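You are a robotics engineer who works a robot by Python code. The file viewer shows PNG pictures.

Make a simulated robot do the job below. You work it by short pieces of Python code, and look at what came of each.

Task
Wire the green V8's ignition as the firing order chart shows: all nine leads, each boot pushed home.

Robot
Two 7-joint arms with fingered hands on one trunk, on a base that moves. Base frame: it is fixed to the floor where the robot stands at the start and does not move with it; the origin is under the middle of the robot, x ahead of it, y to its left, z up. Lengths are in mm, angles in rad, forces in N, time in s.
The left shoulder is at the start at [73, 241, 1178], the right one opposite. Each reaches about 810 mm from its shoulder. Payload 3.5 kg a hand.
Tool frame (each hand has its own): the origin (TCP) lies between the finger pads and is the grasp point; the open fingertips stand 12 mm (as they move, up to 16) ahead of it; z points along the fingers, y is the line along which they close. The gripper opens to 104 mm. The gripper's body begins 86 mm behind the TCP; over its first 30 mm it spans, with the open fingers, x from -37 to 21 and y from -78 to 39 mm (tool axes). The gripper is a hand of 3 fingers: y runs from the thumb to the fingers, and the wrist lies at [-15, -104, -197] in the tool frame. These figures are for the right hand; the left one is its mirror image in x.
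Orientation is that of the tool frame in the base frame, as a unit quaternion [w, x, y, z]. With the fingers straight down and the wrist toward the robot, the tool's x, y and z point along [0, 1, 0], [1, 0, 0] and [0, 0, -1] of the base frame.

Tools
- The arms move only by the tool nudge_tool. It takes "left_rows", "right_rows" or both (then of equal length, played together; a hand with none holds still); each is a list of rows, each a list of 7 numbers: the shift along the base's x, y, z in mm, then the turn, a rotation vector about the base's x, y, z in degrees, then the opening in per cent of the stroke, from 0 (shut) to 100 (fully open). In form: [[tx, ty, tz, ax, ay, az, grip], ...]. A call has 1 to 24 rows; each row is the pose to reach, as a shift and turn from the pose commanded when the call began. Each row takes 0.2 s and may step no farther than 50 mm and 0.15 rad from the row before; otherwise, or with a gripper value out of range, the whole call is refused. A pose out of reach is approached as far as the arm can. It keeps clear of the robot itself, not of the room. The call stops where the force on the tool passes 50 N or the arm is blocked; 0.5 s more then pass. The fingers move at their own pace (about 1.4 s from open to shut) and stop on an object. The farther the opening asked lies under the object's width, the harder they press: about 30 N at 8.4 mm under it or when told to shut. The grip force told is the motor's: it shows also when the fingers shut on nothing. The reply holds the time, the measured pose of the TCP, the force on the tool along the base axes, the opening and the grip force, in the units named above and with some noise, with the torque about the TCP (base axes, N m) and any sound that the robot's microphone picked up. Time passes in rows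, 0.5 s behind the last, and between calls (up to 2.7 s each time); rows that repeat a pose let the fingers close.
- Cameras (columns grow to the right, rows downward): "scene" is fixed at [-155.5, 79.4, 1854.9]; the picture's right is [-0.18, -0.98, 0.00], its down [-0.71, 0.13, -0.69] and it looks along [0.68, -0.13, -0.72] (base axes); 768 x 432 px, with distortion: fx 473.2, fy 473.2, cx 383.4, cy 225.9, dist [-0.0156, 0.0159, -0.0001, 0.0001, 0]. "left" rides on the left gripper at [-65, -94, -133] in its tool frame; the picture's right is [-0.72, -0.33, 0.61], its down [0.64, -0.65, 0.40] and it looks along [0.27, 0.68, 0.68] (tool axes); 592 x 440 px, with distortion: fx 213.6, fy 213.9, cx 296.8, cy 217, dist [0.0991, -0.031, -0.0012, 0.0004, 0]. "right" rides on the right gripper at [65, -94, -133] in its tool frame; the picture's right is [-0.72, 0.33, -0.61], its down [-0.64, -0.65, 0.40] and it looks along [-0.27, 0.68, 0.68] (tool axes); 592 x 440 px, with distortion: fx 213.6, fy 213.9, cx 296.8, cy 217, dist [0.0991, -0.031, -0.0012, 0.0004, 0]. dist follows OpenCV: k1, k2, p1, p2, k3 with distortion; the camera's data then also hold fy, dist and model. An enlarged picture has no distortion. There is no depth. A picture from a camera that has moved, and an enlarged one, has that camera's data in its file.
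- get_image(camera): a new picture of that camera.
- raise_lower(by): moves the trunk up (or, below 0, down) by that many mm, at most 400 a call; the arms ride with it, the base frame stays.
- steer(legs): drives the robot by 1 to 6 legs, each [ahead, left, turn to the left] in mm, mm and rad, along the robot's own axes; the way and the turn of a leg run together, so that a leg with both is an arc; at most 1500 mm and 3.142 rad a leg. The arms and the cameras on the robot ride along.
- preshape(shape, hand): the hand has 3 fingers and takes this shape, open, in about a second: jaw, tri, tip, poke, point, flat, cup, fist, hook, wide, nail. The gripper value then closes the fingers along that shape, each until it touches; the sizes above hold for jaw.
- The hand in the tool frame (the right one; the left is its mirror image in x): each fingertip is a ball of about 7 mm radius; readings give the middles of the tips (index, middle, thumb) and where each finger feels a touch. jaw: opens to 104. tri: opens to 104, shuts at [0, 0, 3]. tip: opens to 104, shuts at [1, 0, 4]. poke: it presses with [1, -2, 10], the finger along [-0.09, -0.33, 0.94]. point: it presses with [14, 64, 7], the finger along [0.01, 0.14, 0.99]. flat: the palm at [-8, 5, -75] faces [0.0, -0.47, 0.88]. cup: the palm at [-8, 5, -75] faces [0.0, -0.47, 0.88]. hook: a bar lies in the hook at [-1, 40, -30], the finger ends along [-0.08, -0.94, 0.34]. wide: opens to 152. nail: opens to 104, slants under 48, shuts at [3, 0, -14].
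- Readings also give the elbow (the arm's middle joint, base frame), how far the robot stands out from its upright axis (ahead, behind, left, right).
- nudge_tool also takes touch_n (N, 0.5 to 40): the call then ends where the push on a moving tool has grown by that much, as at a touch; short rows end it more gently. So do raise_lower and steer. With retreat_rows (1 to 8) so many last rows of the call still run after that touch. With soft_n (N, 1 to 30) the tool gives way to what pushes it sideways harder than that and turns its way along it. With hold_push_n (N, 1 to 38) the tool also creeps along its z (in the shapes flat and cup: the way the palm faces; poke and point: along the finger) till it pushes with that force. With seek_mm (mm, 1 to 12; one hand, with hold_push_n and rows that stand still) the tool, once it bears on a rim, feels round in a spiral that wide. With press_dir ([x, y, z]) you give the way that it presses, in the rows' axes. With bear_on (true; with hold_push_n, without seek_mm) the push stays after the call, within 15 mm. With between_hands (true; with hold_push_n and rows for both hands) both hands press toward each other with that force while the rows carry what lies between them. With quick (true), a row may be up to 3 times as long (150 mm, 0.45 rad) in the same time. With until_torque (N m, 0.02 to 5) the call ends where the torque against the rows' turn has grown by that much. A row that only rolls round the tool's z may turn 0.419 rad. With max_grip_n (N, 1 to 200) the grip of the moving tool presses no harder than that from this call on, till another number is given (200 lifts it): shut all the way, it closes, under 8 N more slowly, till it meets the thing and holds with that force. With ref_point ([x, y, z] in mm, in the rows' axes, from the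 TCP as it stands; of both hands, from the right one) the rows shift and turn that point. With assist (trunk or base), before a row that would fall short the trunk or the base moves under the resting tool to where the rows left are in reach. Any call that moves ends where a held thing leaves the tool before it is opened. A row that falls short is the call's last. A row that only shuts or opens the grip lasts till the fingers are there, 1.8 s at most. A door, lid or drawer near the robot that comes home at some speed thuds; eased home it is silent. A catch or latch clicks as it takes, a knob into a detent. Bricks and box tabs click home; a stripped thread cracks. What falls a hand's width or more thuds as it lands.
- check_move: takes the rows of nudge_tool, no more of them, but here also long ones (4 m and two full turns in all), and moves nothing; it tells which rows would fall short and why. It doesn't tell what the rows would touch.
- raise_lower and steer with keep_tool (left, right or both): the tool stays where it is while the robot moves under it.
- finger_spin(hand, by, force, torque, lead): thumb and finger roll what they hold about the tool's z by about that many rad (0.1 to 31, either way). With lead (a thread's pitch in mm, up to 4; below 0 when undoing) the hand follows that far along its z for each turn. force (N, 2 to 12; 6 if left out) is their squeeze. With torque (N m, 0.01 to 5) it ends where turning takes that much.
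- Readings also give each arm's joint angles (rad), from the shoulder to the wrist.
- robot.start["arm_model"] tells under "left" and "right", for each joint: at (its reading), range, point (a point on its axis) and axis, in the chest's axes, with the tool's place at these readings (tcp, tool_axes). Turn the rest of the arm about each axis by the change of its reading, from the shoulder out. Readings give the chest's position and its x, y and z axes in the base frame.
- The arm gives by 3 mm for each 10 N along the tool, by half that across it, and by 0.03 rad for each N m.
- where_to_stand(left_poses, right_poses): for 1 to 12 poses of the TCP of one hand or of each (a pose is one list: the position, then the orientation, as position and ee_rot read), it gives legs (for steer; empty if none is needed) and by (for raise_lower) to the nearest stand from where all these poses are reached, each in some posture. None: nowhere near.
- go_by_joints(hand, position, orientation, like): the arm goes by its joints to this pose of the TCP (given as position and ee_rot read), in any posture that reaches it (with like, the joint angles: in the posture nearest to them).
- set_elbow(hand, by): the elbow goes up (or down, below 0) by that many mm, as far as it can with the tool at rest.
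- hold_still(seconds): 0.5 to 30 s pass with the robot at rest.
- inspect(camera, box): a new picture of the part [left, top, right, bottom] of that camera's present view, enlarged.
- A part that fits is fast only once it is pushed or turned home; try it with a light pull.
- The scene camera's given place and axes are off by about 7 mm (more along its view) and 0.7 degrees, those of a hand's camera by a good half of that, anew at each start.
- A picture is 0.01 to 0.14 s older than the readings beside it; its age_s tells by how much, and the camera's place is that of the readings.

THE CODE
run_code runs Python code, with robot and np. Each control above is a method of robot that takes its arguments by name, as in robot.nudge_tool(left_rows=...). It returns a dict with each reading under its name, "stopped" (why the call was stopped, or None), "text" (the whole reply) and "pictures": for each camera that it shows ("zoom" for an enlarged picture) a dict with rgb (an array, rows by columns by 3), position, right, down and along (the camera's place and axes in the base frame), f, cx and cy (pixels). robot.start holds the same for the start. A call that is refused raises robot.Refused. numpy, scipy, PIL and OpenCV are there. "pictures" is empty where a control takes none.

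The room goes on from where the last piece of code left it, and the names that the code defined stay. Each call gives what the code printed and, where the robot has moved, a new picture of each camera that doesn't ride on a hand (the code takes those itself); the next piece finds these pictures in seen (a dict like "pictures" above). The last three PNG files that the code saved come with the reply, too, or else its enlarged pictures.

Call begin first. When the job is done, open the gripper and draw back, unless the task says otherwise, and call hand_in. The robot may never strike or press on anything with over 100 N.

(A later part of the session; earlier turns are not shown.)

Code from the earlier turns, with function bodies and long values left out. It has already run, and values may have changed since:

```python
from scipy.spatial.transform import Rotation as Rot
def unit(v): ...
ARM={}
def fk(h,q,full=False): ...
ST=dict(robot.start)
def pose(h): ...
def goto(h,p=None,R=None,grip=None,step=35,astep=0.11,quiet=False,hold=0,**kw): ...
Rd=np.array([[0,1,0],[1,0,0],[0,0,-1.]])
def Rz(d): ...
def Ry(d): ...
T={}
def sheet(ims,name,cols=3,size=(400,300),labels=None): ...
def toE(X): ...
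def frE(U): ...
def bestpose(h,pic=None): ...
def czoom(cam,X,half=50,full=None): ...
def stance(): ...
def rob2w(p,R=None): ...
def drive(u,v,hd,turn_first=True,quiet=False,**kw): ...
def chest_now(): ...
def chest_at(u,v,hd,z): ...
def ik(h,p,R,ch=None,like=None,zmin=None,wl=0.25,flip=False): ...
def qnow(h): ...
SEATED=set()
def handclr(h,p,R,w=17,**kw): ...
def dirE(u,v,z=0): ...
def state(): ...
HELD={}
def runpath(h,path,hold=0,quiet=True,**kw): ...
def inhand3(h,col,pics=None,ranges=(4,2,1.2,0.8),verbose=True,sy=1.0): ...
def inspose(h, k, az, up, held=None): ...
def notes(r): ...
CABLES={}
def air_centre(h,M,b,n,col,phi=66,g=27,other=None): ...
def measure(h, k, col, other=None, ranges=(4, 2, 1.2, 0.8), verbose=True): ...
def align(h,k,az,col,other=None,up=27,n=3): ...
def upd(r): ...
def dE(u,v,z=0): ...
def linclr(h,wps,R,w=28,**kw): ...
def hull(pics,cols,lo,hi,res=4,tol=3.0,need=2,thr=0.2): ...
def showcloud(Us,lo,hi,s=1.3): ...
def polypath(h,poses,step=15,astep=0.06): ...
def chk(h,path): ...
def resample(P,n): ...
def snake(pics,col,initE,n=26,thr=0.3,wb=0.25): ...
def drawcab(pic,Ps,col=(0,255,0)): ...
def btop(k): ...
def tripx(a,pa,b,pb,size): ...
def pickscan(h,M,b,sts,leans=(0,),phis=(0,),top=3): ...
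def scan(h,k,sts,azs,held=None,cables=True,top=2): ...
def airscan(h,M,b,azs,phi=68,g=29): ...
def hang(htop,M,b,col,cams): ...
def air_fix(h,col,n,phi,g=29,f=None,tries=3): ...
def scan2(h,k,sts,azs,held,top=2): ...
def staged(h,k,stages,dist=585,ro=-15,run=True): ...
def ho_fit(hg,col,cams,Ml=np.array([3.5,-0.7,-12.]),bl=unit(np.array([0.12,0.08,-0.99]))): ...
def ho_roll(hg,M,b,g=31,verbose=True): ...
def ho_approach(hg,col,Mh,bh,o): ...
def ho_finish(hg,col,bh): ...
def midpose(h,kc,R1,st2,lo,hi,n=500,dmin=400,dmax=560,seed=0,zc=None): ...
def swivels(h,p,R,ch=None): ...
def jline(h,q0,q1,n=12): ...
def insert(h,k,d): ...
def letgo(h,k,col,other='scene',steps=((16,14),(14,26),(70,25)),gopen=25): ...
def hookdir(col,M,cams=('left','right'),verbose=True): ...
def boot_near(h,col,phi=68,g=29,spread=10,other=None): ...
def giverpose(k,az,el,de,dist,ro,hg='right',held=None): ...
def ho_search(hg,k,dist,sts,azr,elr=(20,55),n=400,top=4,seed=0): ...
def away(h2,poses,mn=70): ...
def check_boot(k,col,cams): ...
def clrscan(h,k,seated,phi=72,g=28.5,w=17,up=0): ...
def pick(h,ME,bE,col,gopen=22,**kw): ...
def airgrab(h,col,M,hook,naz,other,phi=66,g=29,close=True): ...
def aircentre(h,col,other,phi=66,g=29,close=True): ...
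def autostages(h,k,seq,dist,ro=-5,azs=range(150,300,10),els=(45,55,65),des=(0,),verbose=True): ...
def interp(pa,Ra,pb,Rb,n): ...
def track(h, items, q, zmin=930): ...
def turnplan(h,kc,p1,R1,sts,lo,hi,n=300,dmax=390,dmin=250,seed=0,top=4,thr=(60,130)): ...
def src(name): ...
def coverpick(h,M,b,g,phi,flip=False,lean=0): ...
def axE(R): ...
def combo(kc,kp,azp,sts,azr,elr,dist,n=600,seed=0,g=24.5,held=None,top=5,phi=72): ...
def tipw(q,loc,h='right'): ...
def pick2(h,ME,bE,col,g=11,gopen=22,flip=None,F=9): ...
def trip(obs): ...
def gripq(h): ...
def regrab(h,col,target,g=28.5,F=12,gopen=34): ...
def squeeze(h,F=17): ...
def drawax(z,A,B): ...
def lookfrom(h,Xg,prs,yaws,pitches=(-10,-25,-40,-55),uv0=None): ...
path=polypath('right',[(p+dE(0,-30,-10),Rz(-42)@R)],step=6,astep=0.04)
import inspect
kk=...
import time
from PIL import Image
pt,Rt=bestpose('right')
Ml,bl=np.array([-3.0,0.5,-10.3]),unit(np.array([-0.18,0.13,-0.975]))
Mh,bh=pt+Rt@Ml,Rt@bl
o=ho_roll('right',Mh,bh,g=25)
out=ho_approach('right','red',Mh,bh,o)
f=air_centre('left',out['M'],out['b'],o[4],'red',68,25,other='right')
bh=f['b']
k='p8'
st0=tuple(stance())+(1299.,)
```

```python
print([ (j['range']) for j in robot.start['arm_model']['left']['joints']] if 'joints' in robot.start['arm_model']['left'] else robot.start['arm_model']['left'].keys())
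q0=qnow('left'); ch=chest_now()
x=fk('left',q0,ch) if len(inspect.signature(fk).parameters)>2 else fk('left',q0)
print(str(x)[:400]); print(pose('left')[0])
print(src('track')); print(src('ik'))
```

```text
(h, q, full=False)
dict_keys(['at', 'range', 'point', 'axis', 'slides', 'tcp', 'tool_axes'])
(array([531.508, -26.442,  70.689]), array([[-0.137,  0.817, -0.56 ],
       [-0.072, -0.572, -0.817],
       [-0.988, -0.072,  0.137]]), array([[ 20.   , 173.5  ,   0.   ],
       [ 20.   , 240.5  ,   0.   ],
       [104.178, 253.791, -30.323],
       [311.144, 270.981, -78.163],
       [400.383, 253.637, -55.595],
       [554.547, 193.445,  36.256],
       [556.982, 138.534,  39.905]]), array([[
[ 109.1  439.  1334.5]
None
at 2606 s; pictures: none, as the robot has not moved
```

```python
print(ARM['left']['rng'].T)
def fkw(h,q,ch=None):
    c,C=chest_now() if ch is None else ch
    x=fk(h,q); return c+C@x[0],C@x[1]
def jpath(qs,n=10):
    out=[]
    for a,b in zip(qs[:-1],qs[1:]):
        out+= [a+(b-a)*t for t in np.linspace(0,1,n+1)[1:]]
    return out
def jshow(h,qs,kc,every=1,ch=None):
    Ml,bl=HELD[h]
    for q in qs[::every]:
        p,R=fkw(h,q,ch); top=p+R@(Ml-bl*45); dv=btop(kc)-top
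        print(q.round(1),toE(p).round(0),'b',axE(R@np.c_[bl,bl,bl])[0],'dist %.0f'%np.linalg.norm(dv),'twr in tool',(R.T@unit(dv)).round(2))
p1,R1=inspose('left','p8',210,75)
s=ik('left',p1,R1); print(s['q'],s['score'])
print(fkw('left',q0)[0],pose('left')[0])
jshow('left',jpath([q0,s['q']],10),'c8')
qf=s['q'].copy(); qf[4]+=np.pi; qf[5]*=-1; qf[6]-=np.pi
s2=ik('left',p1,R1,like=qf,flip=True,wl=2); print(s2['q'],s2['score'],s2['marg'])
jshow('left',jpath([q0,s2['q']],10),'c8')
```

```text
[[-1.152 -0.401 -2.566  0.035 -2.862 -2.007 -3.002]
 [ 2.967  2.566  2.566  2.513  2.862  2.007  3.002]]
[-0.643  0.7   -0.229  2.053 -1.308 -0.994  0.967] 0.44999291857458934
[ 108.595  439.446 1334.074] [ 109.1  439.  1334.5]
[ 1.   0.2 -0.5  1.1  1.7 -1.2  0.7] [-147.  437. 1202.] b [-0.36, 0.88, 0.3] dist 471 twr in tool [ 0.19  0.95 -0.23]
[ 0.9  0.3 -0.4  1.2  1.4 -1.1  0.7] [-123.  406. 1075.] b [-0.51, 0.86, 0.03] dist 442 twr in tool [-0.19  0.98 -0.01]
[ 0.7  0.3 -0.4  1.3  1.  -1.1  0.8] [-73. 372. 961.] b [-0.59, 0.77, -0.26] dist 470 twr in tool [-0.55  0.83  0.06]
[ 0.5  0.4 -0.4  1.4  0.7 -1.1  0.8] [ -2. 338. 871.] b [-0.57, 0.62, -0.54] dist 541 twr in tool [-0.76  0.65 -0.02]
[ 0.3  0.4 -0.4  1.5  0.4 -1.1  0.8] [ 82. 305. 810.] b [-0.47, 0.43, -0.77] dist 627 twr in tool [-0.83  0.54 -0.17]
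[ 0.1  0.5 -0.3  1.6  0.  -1.1  0.8] [167. 277. 781.] b [-0.32, 0.2, -0.93] dist 710 twr in tool [-0.8   0.52 -0.3 ]
[-0.1  0.5 -0.3  1.7 -0.3 -1.   0.9] [242. 257. 783.] b [-0.16, -0.05, -0.99] dist 777 twr in tool [-0.71  0.59 -0.39]
[-0.3  0.6 -0.3  1.8 -0.6 -1.   0.9] [299. 247. 810.] b [-0.03, -0.29, -0.96] dist 823 twr in tool [-0.59  0.7  -0.4 ]
[-0.5  0.6 -0.3  1.9 -1.  -1.   0.9] [333. 251. 854.] b [0.03, -0.52, -0.85] dist 848 twr in tool [-0.46  0.83 -0.32]
[-0.6  0.7 -0.2  2.1 -1.3 -1.   1. ] [345. 271. 906.] b [-0.0, -0.71, -0.71] dist 856 twr in tool [-0.35  0.93 -0.14]
[-0.643  0.7   -0.229  2.053  1.833  0.994 -2.175] 0.4499929185745889 0.5091801580957397
[ 1.   0.2 -0.5  1.1  2.  -1.   0.4] [-152.  428. 1270.] b [-0.27, 0.84, 0.47] dist 493 twr in tool [ 0.56  0.79 -0.25]
[ 0.9  0.3 -0.4  1.2  2.  -0.7  0.1] [-149.  392. 1200.] b [-0.44, 0.81, 0.38] dist 449 twr in tool [0.62 0.78 0.09]
[ 0.7  0.3 -0.4  1.3  2.  -0.5 -0.2] [-130.  357. 1129.] b [-0.63, 0.74, 0.24] dist 429 twr in tool [0.53 0.71 0.46]
[ 0.5  0.4 -0.4  1.4  1.9 -0.3 -0.5] [ -96.  325. 1060.] b [-0.8, 0.6, 0.05] dist 440 twr in tool [0.27 0.6  0.75]
[ 0.3  0.4 -0.4  1.5  1.9 -0.1 -0.8] [-46. 297. 997.] b [-0.9, 0.39, -0.18] dist 481 twr in tool [-0.07  0.54  0.84]
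[ 0.1  0.5 -0.3  1.6  1.9  0.1 -1. ] [ 20. 275. 945.] b [-0.9, 0.14, -0.4] dist 545 twr in tool [-0.38  0.54  0.75]
[-0.1  0.5 -0.3  1.7  1.9  0.3 -1.3] [ 97. 261. 908.] b [-0.79, -0.12, -0.6] dist 621 twr in tool [-0.56  0.62  0.55]
[-0.3  0.6 -0.3  1.8  1.9  0.6 -1.6] [180. 255. 889.] b [-0.58, -0.37, -0.73] dist 702 twr in tool [-0.6   0.74  0.3 ]
[-0.5  0.6 -0.3  1.9  1.9  0.8 -1.9] [264. 259. 889.] b [-0.3, -0.57, -0.76] dist 782 twr in tool [-0.53  0.85  0.06]
[-0.6  0.7 -0.2  2.1  1.8  1.  -2.2] [345. 271. 906.] b [-0.0, -0.71, -0.71] dist 856 twr in tool [-0.35  0.93 -0.14]
at 2606 s; pictures: none, as the robot has not moved
```

```python
print(btop('c8'))
def jeval(h,qs,kc,ch=None):
    Ml,bl=HELD[h]; tw=frE(btop(kc)); out=[]
    for q in qs:
        p,R=fkw(h,q,ch); top=p+R@(Ml-bl*45); dv=tw-top
        out.append(np.r_[toE(p),np.linalg.norm(dv),R.T@unit(dv)])
    return np.array(out)
def jshow(h,qs,kc,every=1,ch=None):
    ev=jeval(h,qs,kc,ch); Ml,bl=HELD[h]
    for q,e in list(zip(qs,ev))[::every]:
        p,R=fkw(h,q,ch)
        print(q.round(1),e[:3].round(0),'b',axE(R@np.c_[bl,bl,bl])[0],'dist %.0f'%e[3],'twr',e[4:].round(2),'clr %.0f'%min(handclr(h,p,R)))
rng=np.random.default_rng(0); rg=ARM['left']['rng']; cand=[]
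for azp in (200,215,230):
  p1,R1=inspose('left','p8',azp,85); q1=ik('left',p1,R1)['q']
  for it in range(500):
    qm=(q0+q1)/2+rng.normal(0,1,7)*[0.5,0.4,0.5,0.4,0.5,0.4,0.5]
    if (qm<rg[:,0]+0.3).any() or (qm>rg[:,1]-0.3).any() or qm[5]>-0.4: continue
    qs=jpath([q0,qm,q1],6); ev=jeval('left',qs,'c8')
    # height above engine: want z>1000 unless well outside
    hgt=np.where(ev[:-2,1]>380,ev[:-2,2]-930,ev[:-2,2]-970).min()
    cost=max(0,ev[:,3].max()-570)/20+max(0,400-ev[:,3].min())/50+max(0,-hgt)/20+max(0,-ev[:,4].min()-0.4)*5+max(0,ev[:,6].max()-0.3)*3+0.2*(np.abs(qm-q0).sum()+np.abs(q1-qm).sum())
    cand.append((cost,azp,qm,q1))
cand.sort(key=lambda x:x[0])
for c in cand[:2]:
    print(c[0],c[1]); jshow('left',jpath([q0,c[2],c[3]],6),'c8')
```

```text
[-39.718  16.466 997.32 ]
6.156848584975112 200
[ 1.   0.4 -0.5  1.2  1.7 -1.2  0.6] [ -92.  381. 1175.] b [-0.36, 0.93, 0.11] dist 393 twr [ 0.62  0.27 -0.74] clr 167
[ 0.8  0.6 -0.5  1.4  1.4 -1.3  0.4] [  13.  299. 1035.] b [-0.39, 0.84, -0.38] dist 278 twr [ 0.49  0.7  -0.53] clr 71
[ 0.6  0.9 -0.4  1.5  1.  -1.4  0.3] [159. 223. 950.] b [-0.16, 0.59, -0.79] dist 283 twr [-0.    0.9  -0.43] clr 8
[ 0.4  1.1 -0.4  1.7  0.7 -1.4  0.2] [307. 158. 943.] b [0.25, 0.25, -0.94] dist 371 twr [-0.19  0.82 -0.54] clr 54
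[ 0.2  1.3 -0.4  1.9  0.4 -1.5  0.1] [ 409.  112. 1007.] b [0.64, -0.14, -0.75] dist 449 twr [-0.07  0.77 -0.63] clr 116
[-0.   1.6 -0.4  2.1  0.1 -1.6  0. ] [ 432.   93. 1105.] b [0.79, -0.51, -0.34] dist 480 twr [ 0.15  0.8  -0.57] clr 184
[-0.2  1.4 -0.3  2.1 -0.2 -1.5  0.2] [ 406.  104. 1058.] b [0.67, -0.6, -0.43] dist 450 twr [ 0.12  0.89 -0.44] clr 148
[-0.3  1.3 -0.3  2.1 -0.4 -1.4  0.3] [ 383.  126. 1016.] b [0.53, -0.67, -0.52] dist 432 twr [ 0.08  0.95 -0.29] clr 120
[-0.4  1.2 -0.3  2.1 -0.6 -1.3  0.5] [366. 155. 981.] b [0.39, -0.71, -0.59] dist 427 twr [ 0.06  0.99 -0.11] clr 98
[-0.5  1.1 -0.3  2.1 -0.8 -1.2  0.6] [355. 192. 952.] b [0.25, -0.73, -0.64] dist 433 twr [0.05 1.   0.06] clr 77
[-0.6  1.  -0.3  2.1 -1.  -1.1  0.7] [348. 233. 930.] b [0.12, -0.73, -0.68] dist 451 twr [0.05 0.98 0.21] clr 71
[-0.7  0.8 -0.3  2.1 -1.3 -1.   0.9] [345. 278. 913.] b [-0.0, -0.71, -0.71] dist 476 twr [0.08 0.93 0.35] clr 76
6.4103964521592856 215
[ 1.1  0.2 -0.5  1.2  1.8 -1.2  0.7] [-120.  455. 1290.] b [-0.22, 0.92, 0.34] dist 517 twr [ 0.57  0.08 -0.82] clr 248
[ 1.1  0.3 -0.5  1.4  1.7 -1.2  0.8] [ -94.  442. 1245.] b [-0.3, 0.95, 0.14] dist 480 twr [ 0.67  0.22 -0.71] clr 247
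[ 1.   0.4 -0.5  1.6  1.5 -1.3  0.9] [ -65.  426. 1204.] b [-0.37, 0.92, -0.07] dist 446 twr [ 0.73  0.38 -0.57] clr 252
[ 0.9  0.5 -0.5  1.8  1.3 -1.3  0.9] [ -34.  408. 1171.] b [-0.45, 0.85, -0.28] dist 416 twr [ 0.75  0.53 -0.39] clr 244
[ 0.8  0.6 -0.4  2.   1.1 -1.4  1. ] [  -1.  390. 1146.] b [-0.5, 0.73, -0.46] dist 396 twr [ 0.73  0.66 -0.17] clr 226
[ 0.7  0.7 -0.4  2.2  0.9 -1.4  1. ] [  34.  376. 1134.] b [-0.55, 0.58, -0.6] dist 387 twr [0.67 0.74 0.07] clr 210
[ 0.5  0.7 -0.4  2.1  0.5 -1.3  1. ] [  54.  318. 1059.] b [-0.61, 0.35, -0.71] dist 321 twr [0.41 0.89 0.19] clr 122
[ 0.3  0.7 -0.4  2.1  0.2 -1.3  1. ] [101. 273. 993.] b [-0.57, 0.11, -0.82] dist 295 twr [0.05 0.97 0.25] clr 48
[ 0.   0.7 -0.3  2.1 -0.2 -1.2  1. ] [166. 246. 945.] b [-0.44, -0.14, -0.89] dist 317 twr [-0.24  0.95  0.21] clr -7
[-0.2  0.7 -0.3  2.1 -0.6 -1.2  1. ] [235. 239. 917.] b [-0.27, -0.36, -0.89] dist 366 twr [-0.34  0.93  0.15] clr 3
[-0.4  0.7 -0.3  2.1 -0.9 -1.1  1. ] [297. 249. 909.] b [-0.11, -0.55, -0.83] dist 423 twr [-0.29  0.95  0.15] clr 36
[-0.6  0.7 -0.3  2.1 -1.3 -1.1  1. ] [344. 278. 913.] b [-0.0, -0.71, -0.71] dist 476 twr [-0.15  0.96  0.25] clr 76
at 2606 s; pictures: none, as the robot has not moved
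```

```python
def jopt(h,q0,q1,kc,dmin,dmax,ch=None,iters=1500,seed=0,nv=3,verbose=True,hfun=None,xmin=-0.35):
    rng=np.random.default_rng(seed); rg=ARM[h]['rng']
    V=np.array([q0+(q1-q0)*(i+1)/(nv+1) for i in range(nv)])
    sx=1 if h=='left' else -1
    def cost(V):
        qq=[q0]+list(V)+[q1]; qs=jpath(qq,3); ev=jeval(h,qs,kc,ch)
        need=hfun(ev[:,:3]) if hfun else np.interp(np.abs(ev[:,1]),[250,400],[1060,960])
        need=need-np.r_[np.zeros(len(qs)-3),60,120,200]
        m=np.minimum(V-rg[:,0],rg[:,1]-V); m[:,3]=np.minimum(m[:,3]+0.1,V[:,3]-0.4)
        c=np.maximum(0,ev[:,3]-dmax).sum()/20+np.maximum(0,dmin-ev[:,3]).sum()/80+np.maximum(0,need-ev[:,2]).sum()/30
        c+=np.maximum(0,xmin-sx*ev[:,4]).sum()*4+np.maximum(0,ev[:,6]-0.35).sum()*3+np.maximum(0,0.35-m).sum()*10+np.maximum(0,V[:,5]+0.5).sum()*5
        c+=0.6*(np.diff(np.array(qq),axis=0)**2).sum()+ (np.linalg.norm(np.diff(ev[:,:3],axis=0),axis=1)**2).sum()/1e5
        return c
    c0=cost(V); sg=0.15
    for it in range(iters):
        W=V+rng.normal(0,sg,V.shape)*(rng.random(V.shape)<0.25); c=cost(W)
        if c<c0: V,c0=W,c
        if it%500==499: sg*=0.6
    return c0,[q0]+list(V)+[q1]
t0=time.time()
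p1,R1=inspose('left','p8',200,85); q1=ik('left',p1,R1)['q']
c0,QV=jopt('left',q0,q1,'c8',400,565,iters=2500); print(c0,time.time()-t0)
jshow('left',jpath(QV,3),'c8')
```

```text
3.652080564393587 3.794610023498535
[ 1.1  0.2 -0.5  1.2  1.8 -1.2  0.7] [-148.  481. 1259.] b [-0.24, 0.92, 0.32] dist 527 twr [ 0.52  0.05 -0.85] clr 244
[ 1.   0.2 -0.5  1.3  1.5 -1.1  0.7] [-145.  489. 1192.] b [-0.32, 0.94, 0.11] dist 506 twr [ 0.59  0.14 -0.8 ] clr 236
[ 0.9  0.2 -0.6  1.5  1.2 -1.1  0.8] [-138.  492. 1138.] b [-0.39, 0.92, -0.08] dist 490 twr [ 0.65  0.23 -0.72] clr 236
[ 0.8  0.2 -0.6  1.6  1.  -1.1  0.8] [-124.  487. 1087.] b [-0.46, 0.85, -0.26] dist 472 twr [ 0.7   0.33 -0.63] clr 225
[ 0.6  0.3 -0.6  1.8  0.7 -1.   0.9] [-106.  484. 1053.] b [-0.53, 0.75, -0.39] dist 462 twr [ 0.75  0.42 -0.52] clr 214
[ 0.5  0.3 -0.6  1.9  0.4 -1.   0.9] [ -84.  483. 1035.] b [-0.59, 0.64, -0.49] dist 458 twr [ 0.79  0.49 -0.37] clr 210
[ 0.4  0.4 -0.7  2.   0.2 -1.   0.9] [-48. 473. 998.] b [-0.64, 0.5, -0.59] dist 447 twr [ 0.78  0.59 -0.21] clr 187
[ 0.2  0.4 -0.7  2.2 -0.1 -1.   1. ] [ -8. 471. 978.] b [-0.66, 0.36, -0.66] dist 450 twr [ 0.77  0.64 -0.03] clr 178
[ 0.   0.5 -0.7  2.3 -0.4 -0.9  1. ] [ 32. 477. 976.] b [-0.69, 0.23, -0.69] dist 463 twr [0.74 0.65 0.17] clr 184
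[-0.2  0.6 -0.6  2.2 -0.7 -0.9  1. ] [140. 386. 910.] b [-0.49, -0.13, -0.86] dist 421 twr [0.41 0.84 0.35] clr 95
[-0.5  0.7 -0.4  2.2 -1.  -1.   0.9] [255. 320. 891.] b [-0.21, -0.44, -0.87] dist 440 twr [0.14 0.93 0.35] clr 36
[-0.7  0.8 -0.3  2.1 -1.3 -1.   0.9] [345. 278. 913.] b [-0.0, -0.71, -0.71] dist 476 twr [0.08 0.93 0.35] clr 76
at 2606 s; pictures: none, as the robot has not moved
```

```python
def rotst(st,kc,dl,z):
    c=toE(T[kc])[:2]; r=np.array(st[:2])-c; a=np.radians(dl); r2=np.array([[np.cos(a),-np.sin(a)],[np.sin(a),np.cos(a)]])@r
    return (c[0]+r2[0],c[1]+r2[1],st[2]+dl,z)
def hf(P):
    a=np.degrees(np.arctan2(P[:,1]-16,P[:,0]+40))
    return np.interp(a,[38,50,62,75],[930,1020,1130,1220])
PL={}
for dl in (-25,-35,-45):
  for azp in (185,205):
    st2=rotst(stance(),'c8',dl,1299); ch=chest_at(*st2)
    p1,R1=inspose('left','p8',azp,85); s=ik('left',p1,R1,ch=ch); s0=ik('left',*inspose('left','p8',azp,0),ch=ch,like=s['q'])
    c0,QV=jopt('left',q0,s['q'],'c8',400,565,ch=ch,iters=1200,hfun=hf); PL[dl,azp]=(st2,QV,c0)
    print(dl,azp,np.round(st2),'%.2f %.2f'%(s['score'],s0['score']),s['q'].round(1),'cost %.2f'%c0)
kk=min(PL,key=lambda x:PL[x][2]); print(kk); jshow('left',jpath(PL[kk][1],3),'c8',ch=chest_at(*PL[kk][0]))
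```

```text
-25 185 [ 598.  585. -165. 1299.] -0.57 -0.29 [-0.2  0.2 -0.8  2.  -1.3 -1.5  0.2] cost 4.34
-25 205 [ 598.  585. -165. 1299.] -0.60 -0.49 [-0.2  0.  -0.7  1.8 -1.5 -1.6  0.5] cost 4.35
-35 185 [ 687.  466. -175. 1299.] -0.16 -0.22 [ 1.4 -0.3 -2.5  1.6  1.1 -2.   1.8] cost 1.84
-35 205 [ 687.  466. -175. 1299.] -0.85 -0.78 [ 0.1 -0.2 -0.8  1.4 -1.5 -1.8  0.6] cost 3.78
-45 185 [ 754.  333. -185. 1299.] -0.70 -0.56 [ 0.5 -0.3 -1.   1.1 -1.  -2.   0.5] cost 2.88
Traceback (most recent call last):
  File "code438", line 11, in <module>
    p1,R1=inspose('left','p8',azp,85); s=ik('left',p1,R1,ch=ch); s0=ik('left',*inspose('left','p8',azp,0),ch=ch,like=s['q'])
                                                                                                                     ~^^^^^
TypeError: 'NoneType' object is not subscriptable
at 2606 s; pictures: none, as the robot has not moved
```

```python
def jopt3(h,q0,st0,st1,q1,kc,dmin,dmax,hfun,iters=2000,seed=0,xmin=-0.35):
    rng=np.random.default_rng(seed); rg=ARM[h]['rng']; ch0=chest_at(*st0); ch1=chest_at(*st1)
    chs=[chest_at(*(np.array(st0)+(np.array(st1)-np.array(st0))*t)) for t in (0.33,0.67,1)]
    V=np.array([q0+(q1-q0)*t for t in (0.15,0.3,0.55,0.8)]); sx=1 if h=='left' else -1
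    def evs(V):
        a=jeval(h,jpath([q0,V[0],V[1]],2),kc,ch0); b=np.vstack([jeval(h,[V[1]],kc,c) for c in chs]); c=jeval(h,jpath([V[1],V[2],V[3],q1],3),kc,ch1)
        return np.vstack([a,b,c])
    def cost(V):
        ev=evs(V); need=hfun(ev[:,:3])-np.r_[np.zeros(len(ev)-2),20,60]; qq=[q0]+list(V)+[q1]
        m=np.minimum(V-rg[:,0],rg[:,1]-V); m[:,3]=np.minimum(m[:,3]+0.1,V[:,3]-0.4)
        c=np.maximum(0,ev[:,3]-dmax).sum()/20+np.maximum(0,dmin-ev[:,3]).sum()/80+np.maximum(0,need-ev[:,2]).sum()/30
        c+=np.maximum(0,xmin-sx*ev[:,4]).sum()*4+np.maximum(0,ev[:,6]-0.35).sum()*3+np.maximum(0,0.35-m).sum()*10+np.maximum(0,V[:,5]+0.5).sum()*5
        return c+0.6*(np.diff(np.array(qq),axis=0)**2).sum()+(np.linalg.norm(np.diff(ev[:,:3],axis=0),axis=1)**2).sum()/1e5
    c0=cost(V); sg=0.15
    for it in range(iters):
        W=V+rng.normal(0,sg,V.shape)*(rng.random(V.shape)<0.2); c=cost(W)
        if c<c0: V,c0=W,c
        if it%500==499: sg*=0.65
    return c0,[q0]+list(V)+[q1],evs(V)
def hf(P):
    a=np.degrees(np.arctan2(P[:,1]-16,P[:,0]+40))
    return np.interp(a,[38,48,60,75],[950,1040,1130,1200])
PL={}
for st1 in [(500,800,-140,1299),(600,800,-140,1299),(600,760,-150,1299),(700,780,-150,1299),(620,820,-130,1299)]:
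    ch=chest_at(*st1); azp=200
    p1,R1=inspose('left','p8',azp,85); s=ik('left',p1,R1,ch=ch); s0=ik('left',*inspose('left','p8',azp,0),ch=ch,like=s['q'])
    c0,QV,ev=jopt3('left',q0,st0,st1,s['q'],'c8',400,565,hf); PL[st1]=(QV,c0,ev)
    print(st1,'%.2f %.2f'%(s['score'],s0['score']),s['q'].round(1),'cost %.2f'%c0)
kk=min(PL,key=lambda x:PL[x][1]); print(kk); print(np.array(PL[kk][0]).round(1)); print(PL[kk][2].round(2))
```

```text
(500, 800, -140, 1299) 0.45 0.36 [ 0.3  0.7 -1.   1.9 -0.9 -1.3  0.6] cost 2.14
(600, 800, -140, 1299) 0.44 0.35 [ 0.6  0.5 -1.2  1.6 -0.8 -1.4  0.6] cost 1.89
(600, 760, -150, 1299) 0.44 0.37 [ 0.4  0.6 -1.1  1.8 -0.9 -1.5  0.6] cost 2.16
(700, 780, -150, 1299) 0.44 0.34 [ 0.7  0.4 -1.2  1.4 -0.7 -1.5  0.7] cost 1.78
(620, 820, -130, 1299) 0.43 0.29 [ 0.6  0.2 -1.1  1.3 -0.8 -1.1  0.6] cost 1.99
(700, 780, -150, 1299)
[[ 1.2  0.1 -0.5  1.   2.  -1.2  0.7]
 [ 1.3  0.3 -0.6  1.1  1.6 -1.2  0.7]
 [ 1.3  0.3 -0.8  1.3  1.2 -1.3  0.5]
 [ 1.2  0.3 -0.9  1.4  0.6 -1.4  0.5]
 [ 0.9  0.3 -1.   1.4 -0.1 -1.5  0.6]
 [ 0.7  0.4 -1.2  1.4 -0.7 -1.5  0.7]]
[[-148.38  451.07 1291.26  519.76    0.63    0.04   -0.78]
 [-146.3   430.53 1251.79  482.62    0.78    0.12   -0.62]
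 [-136.47  411.56 1221.03  452.16    0.93    0.13   -0.34]
 [-123.87  378.59 1200.34  415.95    0.99    0.12    0.  ]
 [ -15.65  397.37 1200.34  425.08    0.95    0.32    0.02]
 [  97.52  418.21 1200.34  463.81    0.87    0.49    0.01]
 [ 209.07  439.77 1200.34  524.85    0.79    0.61   -0.  ]
 [ 207.66  408.28 1151.15  483.94    0.71    0.7     0.11]
 [ 211.27  375.79 1111.14  450.72    0.6     0.77    0.21]
 [ 218.5   344.25 1080.92  425.56    0.48    0.83    0.29]
 [ 236.41  318.83 1038.09  412.19    0.33    0.9     0.27]
 [ 256.46  299.17 1006.62  410.81    0.21    0.95    0.25]
 [ 276.57  286.8   985.6   418.2     0.11    0.96    0.24]
 [ 300.41  273.67  956.54  430.46    0.07    0.97    0.23]
 [ 323.39  270.46  932.91  450.41    0.06    0.96    0.26]
 [ 344.95  277.81  913.1   476.34    0.08    0.93    0.35]]
at 2606 s; pictures: none, as the robot has not moved
```

```python
QV,c0,ev=PL[kk]; st1=kk
r=ho_finish('right','red',bh)
squeeze('left',17)
print(gripq('left'))
state()
```

```text
5N 7.1 [[-6.8, 6.9, 4.4], [5.7, 7.0, 3.1], [-0.3, -7.4, 3.2]] []
  12N 7.8 12.8 [[-4.9, 6.5, 5.0], [7.5, 5.7, 2.0], [0.5, -7.0, 3.0]] []
  left mouth [-8.6 -2.  23.5] axis [-0.296 -0.073  0.952] held at s=22.2 c [-2.  -0.4  2.4] edges 25 34 moved 4.6 mm 6.4 deg
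[]
  left mouth [-8.3  0.5 26.6] axis [-0.356 -0.03   0.934] held at s=24.3 c [0.4 1.2 3.9] edges 56 69 moved 4.0 mm 4.3 deg
  ask 17 got 17.0 (7.1, [1.2, 2.1], 1.8)
(7.1, [1.2, 2.1], 1.8)
t 2614 stance [ 298.  802. -140.] chest z 1298.4
  L E [-143.9  463.1 1334.5] F [0.0, -0.5, -0.2] w 7.1 gf 17.0 q [ 1.23  0.15 -0.5   0.99  2.02 -1.18  0.66]
  R E [-152.2  523.  1373. ] F [0.8, -0.2, -0.2] w 29.9 gf 0.0 q [ 1.25  0.87 -0.84  2.02  1.01 -0.33  0.44]
at 2614 s; pictures: scene, 4054_zoom.png, 4058_zoom.png, 4060_zoom.png
```

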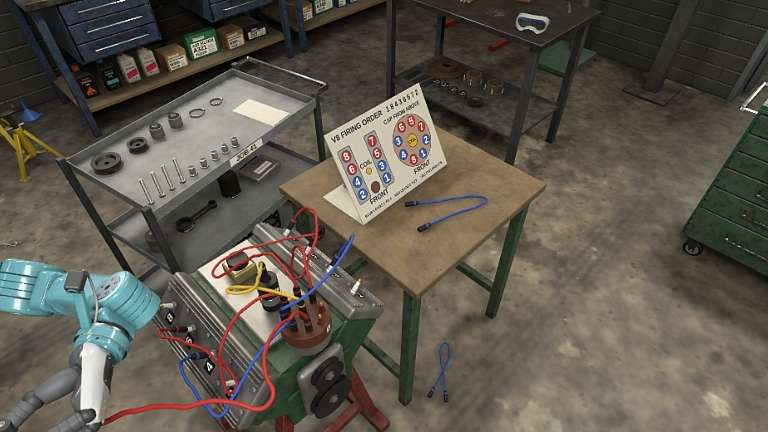

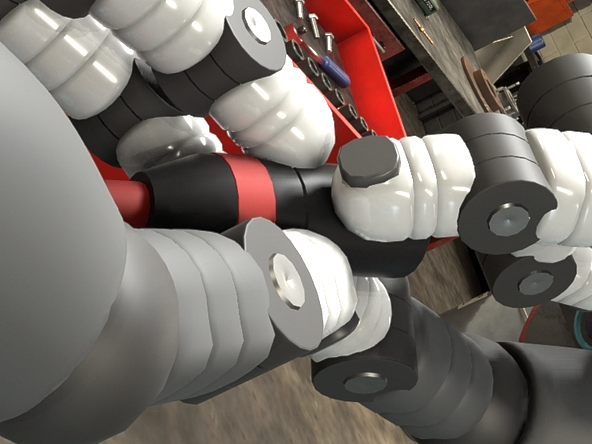

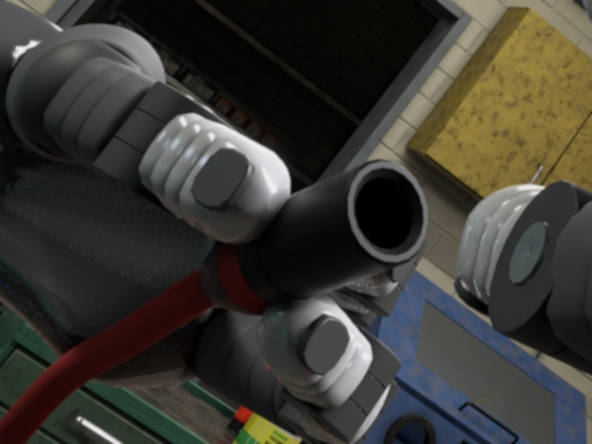

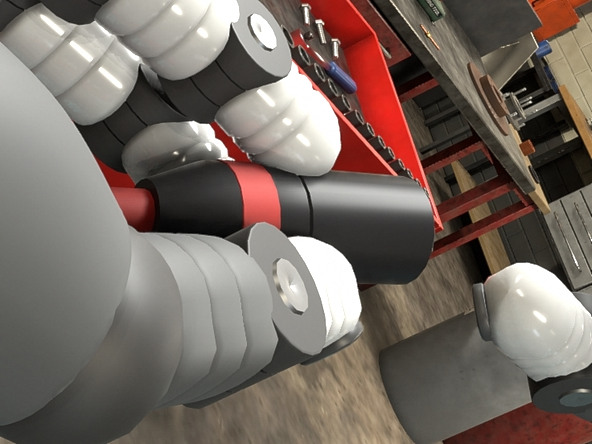

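```python
def jposes(h,qs,ch=None): return [fkw(h,q,ch) for q in qs]
pr_,Rr_=pose('right')
pR,RR=rob2w([330,-360,ST['chest position'][2]+60],Rz(25)@Ry(-40)@Rd)
print(toE(pR),ik('right',pR,RR,like=qnow('right')))
goto('right',pr_+dE([-60,60,20]),Rr_,quiet=True)
path=polypath('left',jposes('left',jpath(QV[:3],2)))
print(chk('left',path))
runpath('left',path)
print(gripq('left')); state()
```

```text
[-186.834  862.154 1358.4  ] {'q': array([ 2.142,  1.989, -1.272,  2.323,  1.978, -0.911,  0.016]), 'score': np.float64(-0.05469526755888693), 'marg': np.float64(0.29054129346486), 'clr': np.float64(189.76934929381832), 'elbow': array([-207.862, 1157.837, 1257.253]), 'wrist': array([-196.736,  948.16 , 1442.374])}
Traceback (most recent call last):
  File "code441", line 5, in <module>
    goto('right',pr_+dE([-60,60,20]),Rr_,quiet=True)
                     ~~^^^^^^^^^^^^^
TypeError: dE() missing 1 required positional argument: 'v'
at 2614 s; pictures: none, as the robot has not moved
```

```python
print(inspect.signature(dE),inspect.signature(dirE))
goto('right',frE(toE(pr_)+[-70,50,20]),Rr_,quiet=True)
path=polypath('left',jposes('left',jpath(QV[:3],2)))
print(chk('left',path))
runpath('left',path)
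print(gripq('left')); state()
```

```text
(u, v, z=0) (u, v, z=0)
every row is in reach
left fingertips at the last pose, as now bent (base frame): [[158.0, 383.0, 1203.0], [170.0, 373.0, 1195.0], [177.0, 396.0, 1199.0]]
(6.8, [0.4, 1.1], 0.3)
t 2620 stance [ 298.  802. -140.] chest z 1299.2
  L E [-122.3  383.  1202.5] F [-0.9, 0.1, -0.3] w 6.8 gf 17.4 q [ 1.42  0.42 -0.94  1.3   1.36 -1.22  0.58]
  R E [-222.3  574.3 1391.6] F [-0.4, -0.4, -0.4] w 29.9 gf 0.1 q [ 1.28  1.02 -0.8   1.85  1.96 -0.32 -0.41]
at 2620 s; pictures: scene
```

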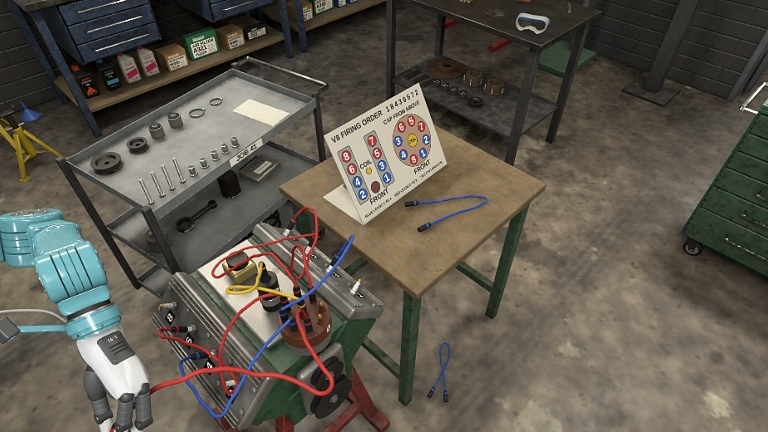

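```python
drive(700,780,-150,turn_first=False)
print(gripq('left')); state()
z=robot.inspect(camera='scene',box=[120,180,400,430])
```

```text
stance [ 700.971  779.088 -150.054] stop None t 2623.6 [('left_touch', [[-6.6, 5.6, 3.2], [7.0, 7.7, 2.7], [0.5, -7.3, 2.9]])]
(6.5, [1.0, 1.4], 2.1)
t 2624 stance [ 701.  779. -150.] chest z 1298.4
  L E [ 209.1  439.  1201.7] F [-0.5, -0.4, -0.9] w 6.5 gf 17.0 q [ 1.42  0.42 -0.94  1.3   1.36 -1.22  0.58]
  R E [ 147.3  646.1 1390.4] F [1.0, -0.4, 0.1] w 29.9 gf 0.1 q [ 1.28  1.02 -0.8   1.85  1.96 -0.32 -0.41]
at 2624 s; pictures: scene, 4068_zoom.png
```

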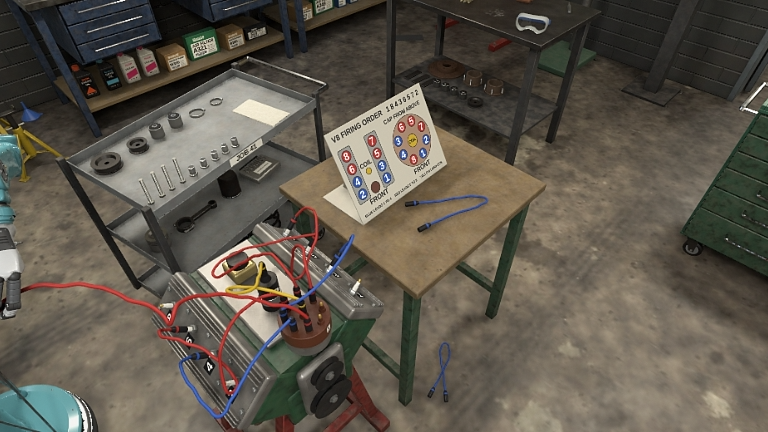

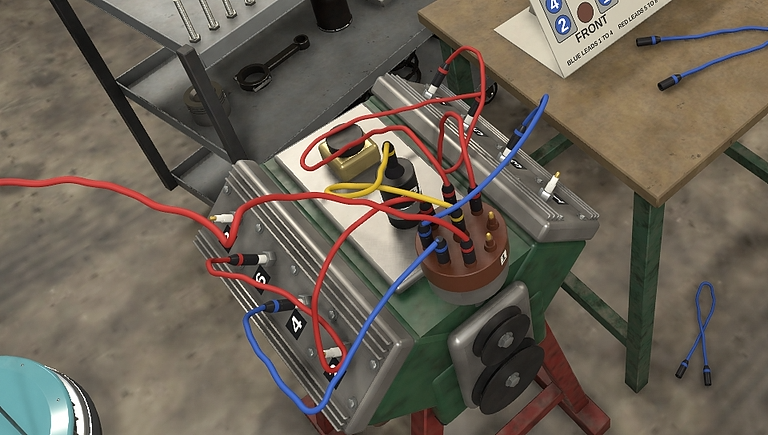

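```python
k='p8'; az=200
p1,R1=inspose('left',k,az,85)
poses=jposes('left',jpath(QV[2:],3))[:-1]+[(p1,R1)]
path=polypath('left',poses); print(len(path),chk('left',path))
runpath('left',path)
print(gripq('left'),notes() if False else ''); state()
pic=robot.get_image(camera='left')['pictures']['left']; Image.fromarray(pic['rgb']).save('a.png')
z=robot.inspect(camera='scene',box=[60,180,340,430])
```

```text
33 every row is in reach
left fingertips at the last pose, as now bent (base frame): [[612.0, 551.0, 905.0], [618.0, 546.0, 921.0], [629.0, 565.0, 909.0]]
(5.1, [0.6, 2.8], 3.4) 
t 2633 stance [ 701.  779. -150.] chest z 1298.8
  L E [346.1 276.7 912. ] F [0.3, -1.3, 0.6] w 5.1 gf 16.6 q [ 1.12  0.39 -1.94  1.39 -0.2  -1.64  1.11]
  R E [ 147.5  646.4 1390.6] F [0.1, 0.7, 0.0] w 29.9 gf 0.1 q [ 1.27  1.02 -0.8   1.85  1.96 -0.32 -0.41]
at 2634 s; pictures: scene, a.png
```

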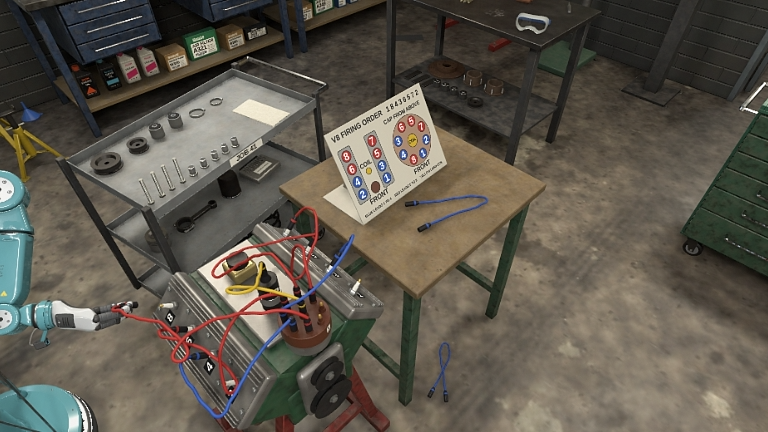

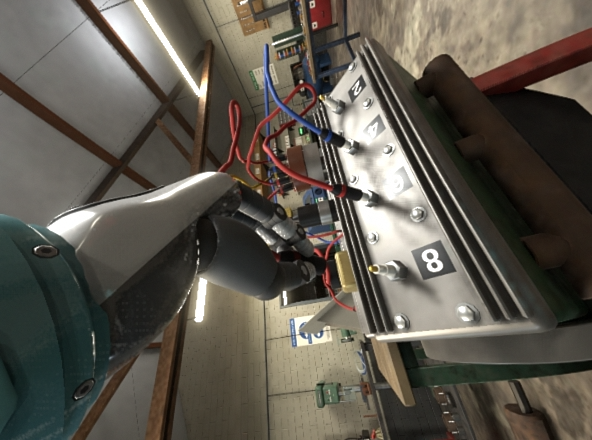

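```python
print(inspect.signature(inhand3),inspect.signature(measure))
pt,Rt=bestpose('left'); Ml,bl=HELD['left']
za=czoom('left',pt+Rt@(Ml-bl*22),60); zb=czoom('scene',pt+Rt@(Ml-bl*22),120)
print(ST['left_touch'], ST.get('left_fingertips'))
print([kk for kk in ST if kk.startswith('left')])
```

```text
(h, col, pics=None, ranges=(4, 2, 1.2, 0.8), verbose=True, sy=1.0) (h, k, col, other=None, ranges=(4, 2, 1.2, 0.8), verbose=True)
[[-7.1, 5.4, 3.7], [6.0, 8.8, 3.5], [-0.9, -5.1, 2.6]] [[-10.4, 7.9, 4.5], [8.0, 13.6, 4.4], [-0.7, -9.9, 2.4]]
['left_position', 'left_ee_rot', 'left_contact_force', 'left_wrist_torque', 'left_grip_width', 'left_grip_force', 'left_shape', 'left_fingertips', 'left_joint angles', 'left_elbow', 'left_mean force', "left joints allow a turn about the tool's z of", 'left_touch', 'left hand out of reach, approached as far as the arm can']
at 2635 s; pictures: 4077_zoom.png, 4079_zoom.png
```

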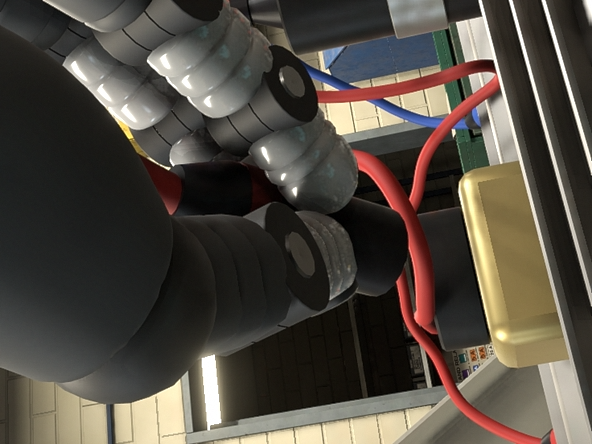

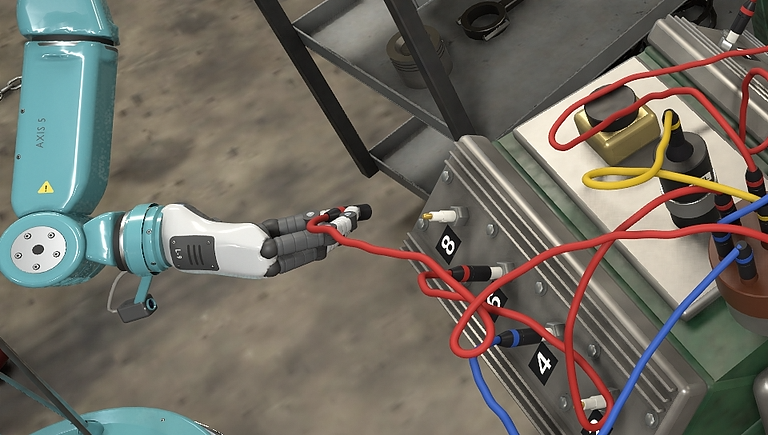

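```python
f=inhand3('left','red',pics=[za,czoom('scene',pt+Rt@(Ml-bl*22),64)],ranges=(8,5,3,2,1.2,0.8))
print(HELD['left'],ST['left_fingertips'],ST['left_grip_width'])
p1,R1=inspose('left',k,az,50); s=ik('left',p1,R1,like=qnow('left')); print(s['score'],s['q'],handclr('left',*inspose('left',k,az,0)))
print(np.degrees(Rot.from_matrix(R1@pose('left')[1].T).magnitude()))
if isinstance(f,dict) and 'ims' in f: sheet(f['ims']).save('a.png') if False else None
```

```text
left mouth [-3.2 -1.7 26.4] axis [-0.254 -0.165  0.953] held at s=23.3 c [2.7 2.1 4.2] edges 61 79 moved 5.6 mm 9.7 deg
(array([-3.161, -1.692, 26.392]), array([-0.254, -0.165,  0.953])) [[-10.4, 7.9, 4.5], [8.0, 13.6, 4.4], [-0.7, -9.9, 2.4]] 5.1
0.31868689706442344 [ 1.015  0.505 -1.867  1.371 -0.425 -1.433  1.236] (np.float64(6.813023611401639), np.float64(76.41959551010426))
9.92127718702046
at 2635 s; pictures: 4081_zoom.png, 4083_zoom.png
```

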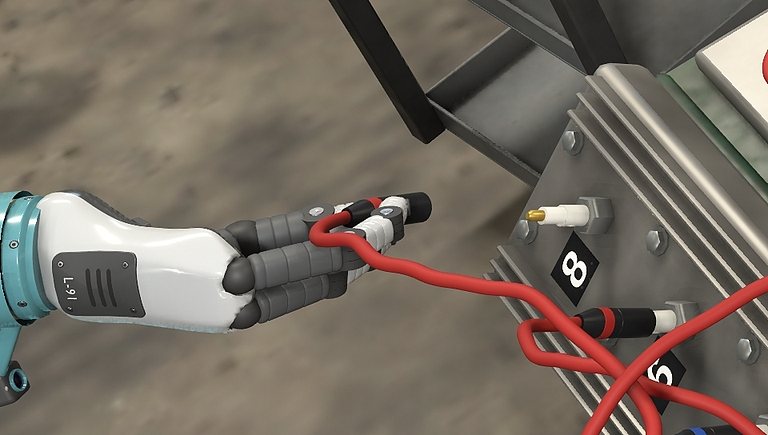

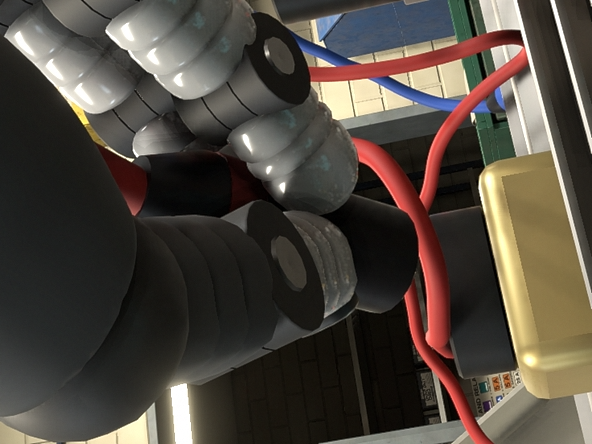

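```python
goto('left',*inspose('left',k,az,42),step=15,astep=0.06,quiet=True)
f,d,ok=align('left',k,az,'red','scene',up=27,n=4)
print(ok,d,gripq('left'))
```

```text
register ['p8'] [-0.9  -0.26  0.78]
  register ['p8'] [-0.44 -0.33 -0.49]
  left mouth [-3.  -0.3 27.5] axis [-0.264 -0.161  0.951] held at s=23.0 c [3.1 3.4 5.6] edges 51 54 moved 1.8 mm 0.7 deg
  lateral [-2.8 -2.8  0.8] up 40.8 tilt 0.7
  register ['p8'] [-0.22 -0.03  0.79]
  register ['p8'] [-0.42 -0.12 -0.39]
  left mouth [-3.1 -0.6 27.2] axis [-0.265 -0.167  0.95 ] held at s=22.9 c [3.  3.2 5.4] edges 52 54 moved 0.4 mm 0.3 deg
  lateral [0.8 0.4 0.1] up 28.0 tilt 0.9
  register ['p8'] [-0.35 -0.06  0.67]
  register ['p8'] [-0.43 -0.1  -0.39]
  left mouth [-3.2 -0.7 26.9] axis [-0.265 -0.161  0.951] held at s=23.2 c [2.9 3.  4.9] edges 50 54 moved 0.3 mm 0.4 deg
  lateral [-0.6  0.1 -0.4] up 27.5 tilt 0.7
  register ['p8'] [-0.81 -0.16  1.08]
  register ['p8'] [-0.37  0.21 -0.2 ]
  left mouth [-3.5 -0.7 26.6] axis [-0.265 -0.154  0.952] held at s=22.7 c [2.5 2.7 4.9] edges 48 54 moved 0.4 mm 0.4 deg
  lateral [ 0.   0.3 -0.2] up 27.1 tilt 0.9
True [-0.805 -0.157  1.075] (4.8, [4.6, 4.3], 8.2)
at 2638 s; pictures: scene, 4107_zoom.png, 4109_zoom.png, 4111_zoom.png
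```

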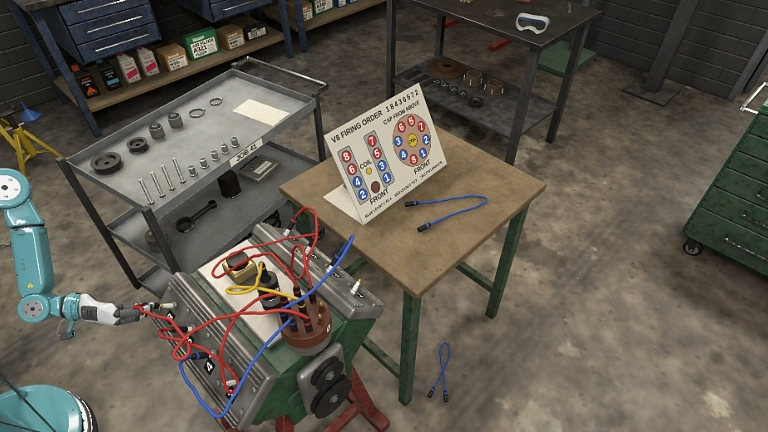

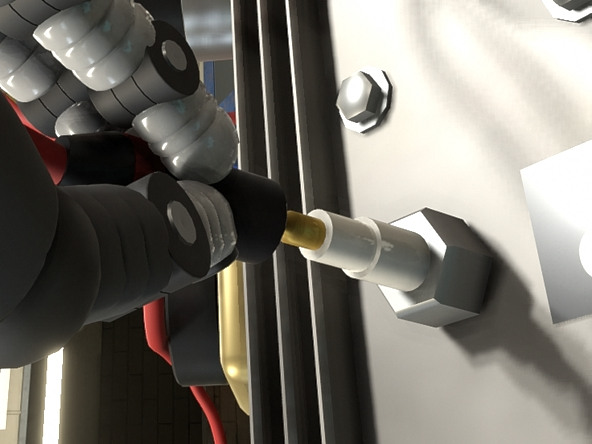

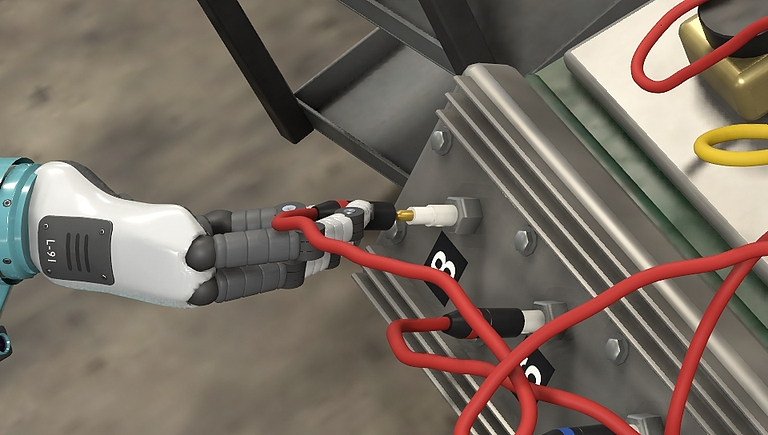

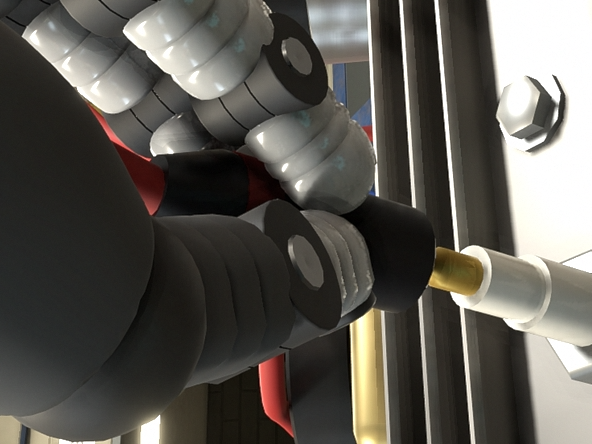

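```python
snap,up,F0=insert('left',k,d)
print(snap,up,F0)
```

```text
up 15.2 lat [ 0.2  1.5 -1.2] Fax -0.6 Flat [ 0.  -0.2  0.2] w 4.8  []
  up 12.7 lat [-0.4  0.2 -0.4] Fax 0.3 Flat [-0.8 -0.5 -0.1] w 4.8  []
  up 9.8 lat [-0.4  0.2 -0.4] Fax 3.7 Flat [-0.9 -0.1 -0.4] w 4.9  []
  up 7.7 lat [-1.1  0.4 -1. ] Fax 5.9 Flat [-0.2 -0.  -0.1] w 4.9  []
  grip 4.5 18.9 [[-3.9, 5.3, 7.8], [6.5, 13.0, 4.8], [1.9, -2.9, 3.5]]
  up 5.5 lat [-1.9  0.8 -1.7] Fax 11.1 Flat [-1.   0.4 -0.9] w 4.5  []
  up 2.9 lat [-3.  -0.7 -1.1] Fax 14.6 Flat [-1.   1.1 -1.5] w 4.6  []
  up -1.0 lat [-2.4  0.9 -2.1] Fax 11.9 Flat [-3.9  0.2 -2.3] w 4.5  []
  HEARD snap
  up -3.3 lat [-2.4  1.  -2.2] Fax 13.9 Flat [-2.7  1.1 -2.4] w 4.5  [('heard', 'snap')]
   [[-2.7, 3.8, 8.0], [7.2, 12.3, 4.5], [0.5, -0.9, 3.3]] 19.2
snap True
t 2650 stance [ 701.  779. -150.] chest z 1298.2
  L E [346.8 217.1 846. ] F [-6.1, -0.3, -0.4] w 4.4 gf 18.9 q [ 1.02  0.44 -2.    1.12 -0.4  -1.3   1.43]
  R E [ 146.8  644.6 1390.7] F [-0.5, -0.3, 0.5] w 29.9 gf 0.0 q [ 1.28  1.02 -0.8   1.85  1.96 -0.32 -0.41]
True 7.666790869394967 [-0.2  -0.42  0.09]
at 2650 s; pictures: scene, a.png
```

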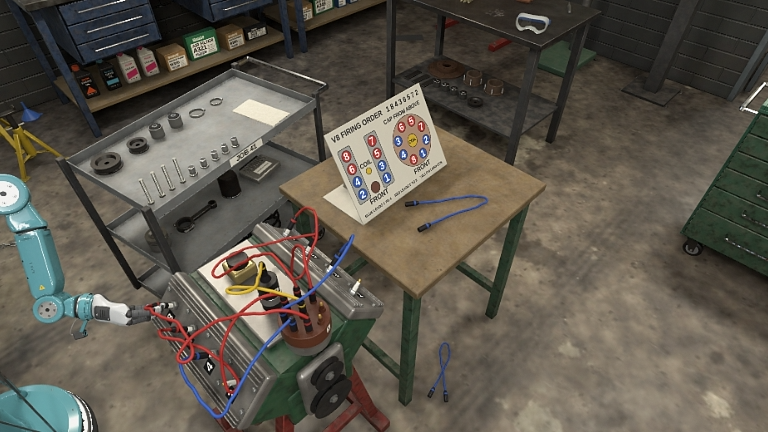

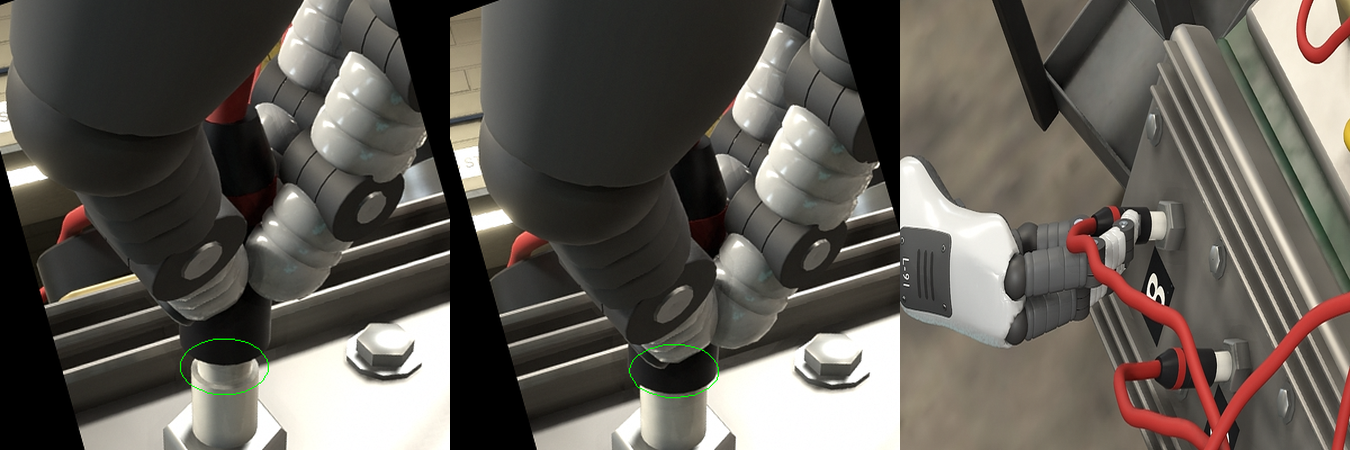

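```python
letgo('left',k,'red','scene',gopen=25)
print(SEATED); state()
```

```text
standing: up 0.3 tilt [ 1.9  2.7 -1. ] edges 73 82
  way out [[33.0, 79.0], [49.0, 94.0], [71.0, 122.0]]
  [] [-2.3, -2.9, 0.8]   [] [-0.1, 0.5, 0.2]   [] [-0.4, -0.2, 0.0] 
{'p7', 'c8', 'p4', 'c5', 'c3', 'coil', 'p5', 'c7', 'p8', 'p6', 'cc', 'c4', 'p3', 'c6'}
t 2657 stance [ 701.  779. -150.] chest z 1298.5
  L E [360.5 331.1 869.9] F [-0.4, -0.2, 0.0] w 26.8 gf 0.1 q [ 0.99  0.38 -1.97  1.44 -0.39 -1.65  1.27]
  R E [ 147.7  645.  1391.4] F [-0.5, -1.0, -0.1] w 29.9 gf 0.0 q [ 1.27  1.02 -0.8   1.85  1.96 -0.32 -0.41]
at 2657 s; pictures: scene, 4133_zoom.png, 4135_zoom.png, 4137_zoom.png
```

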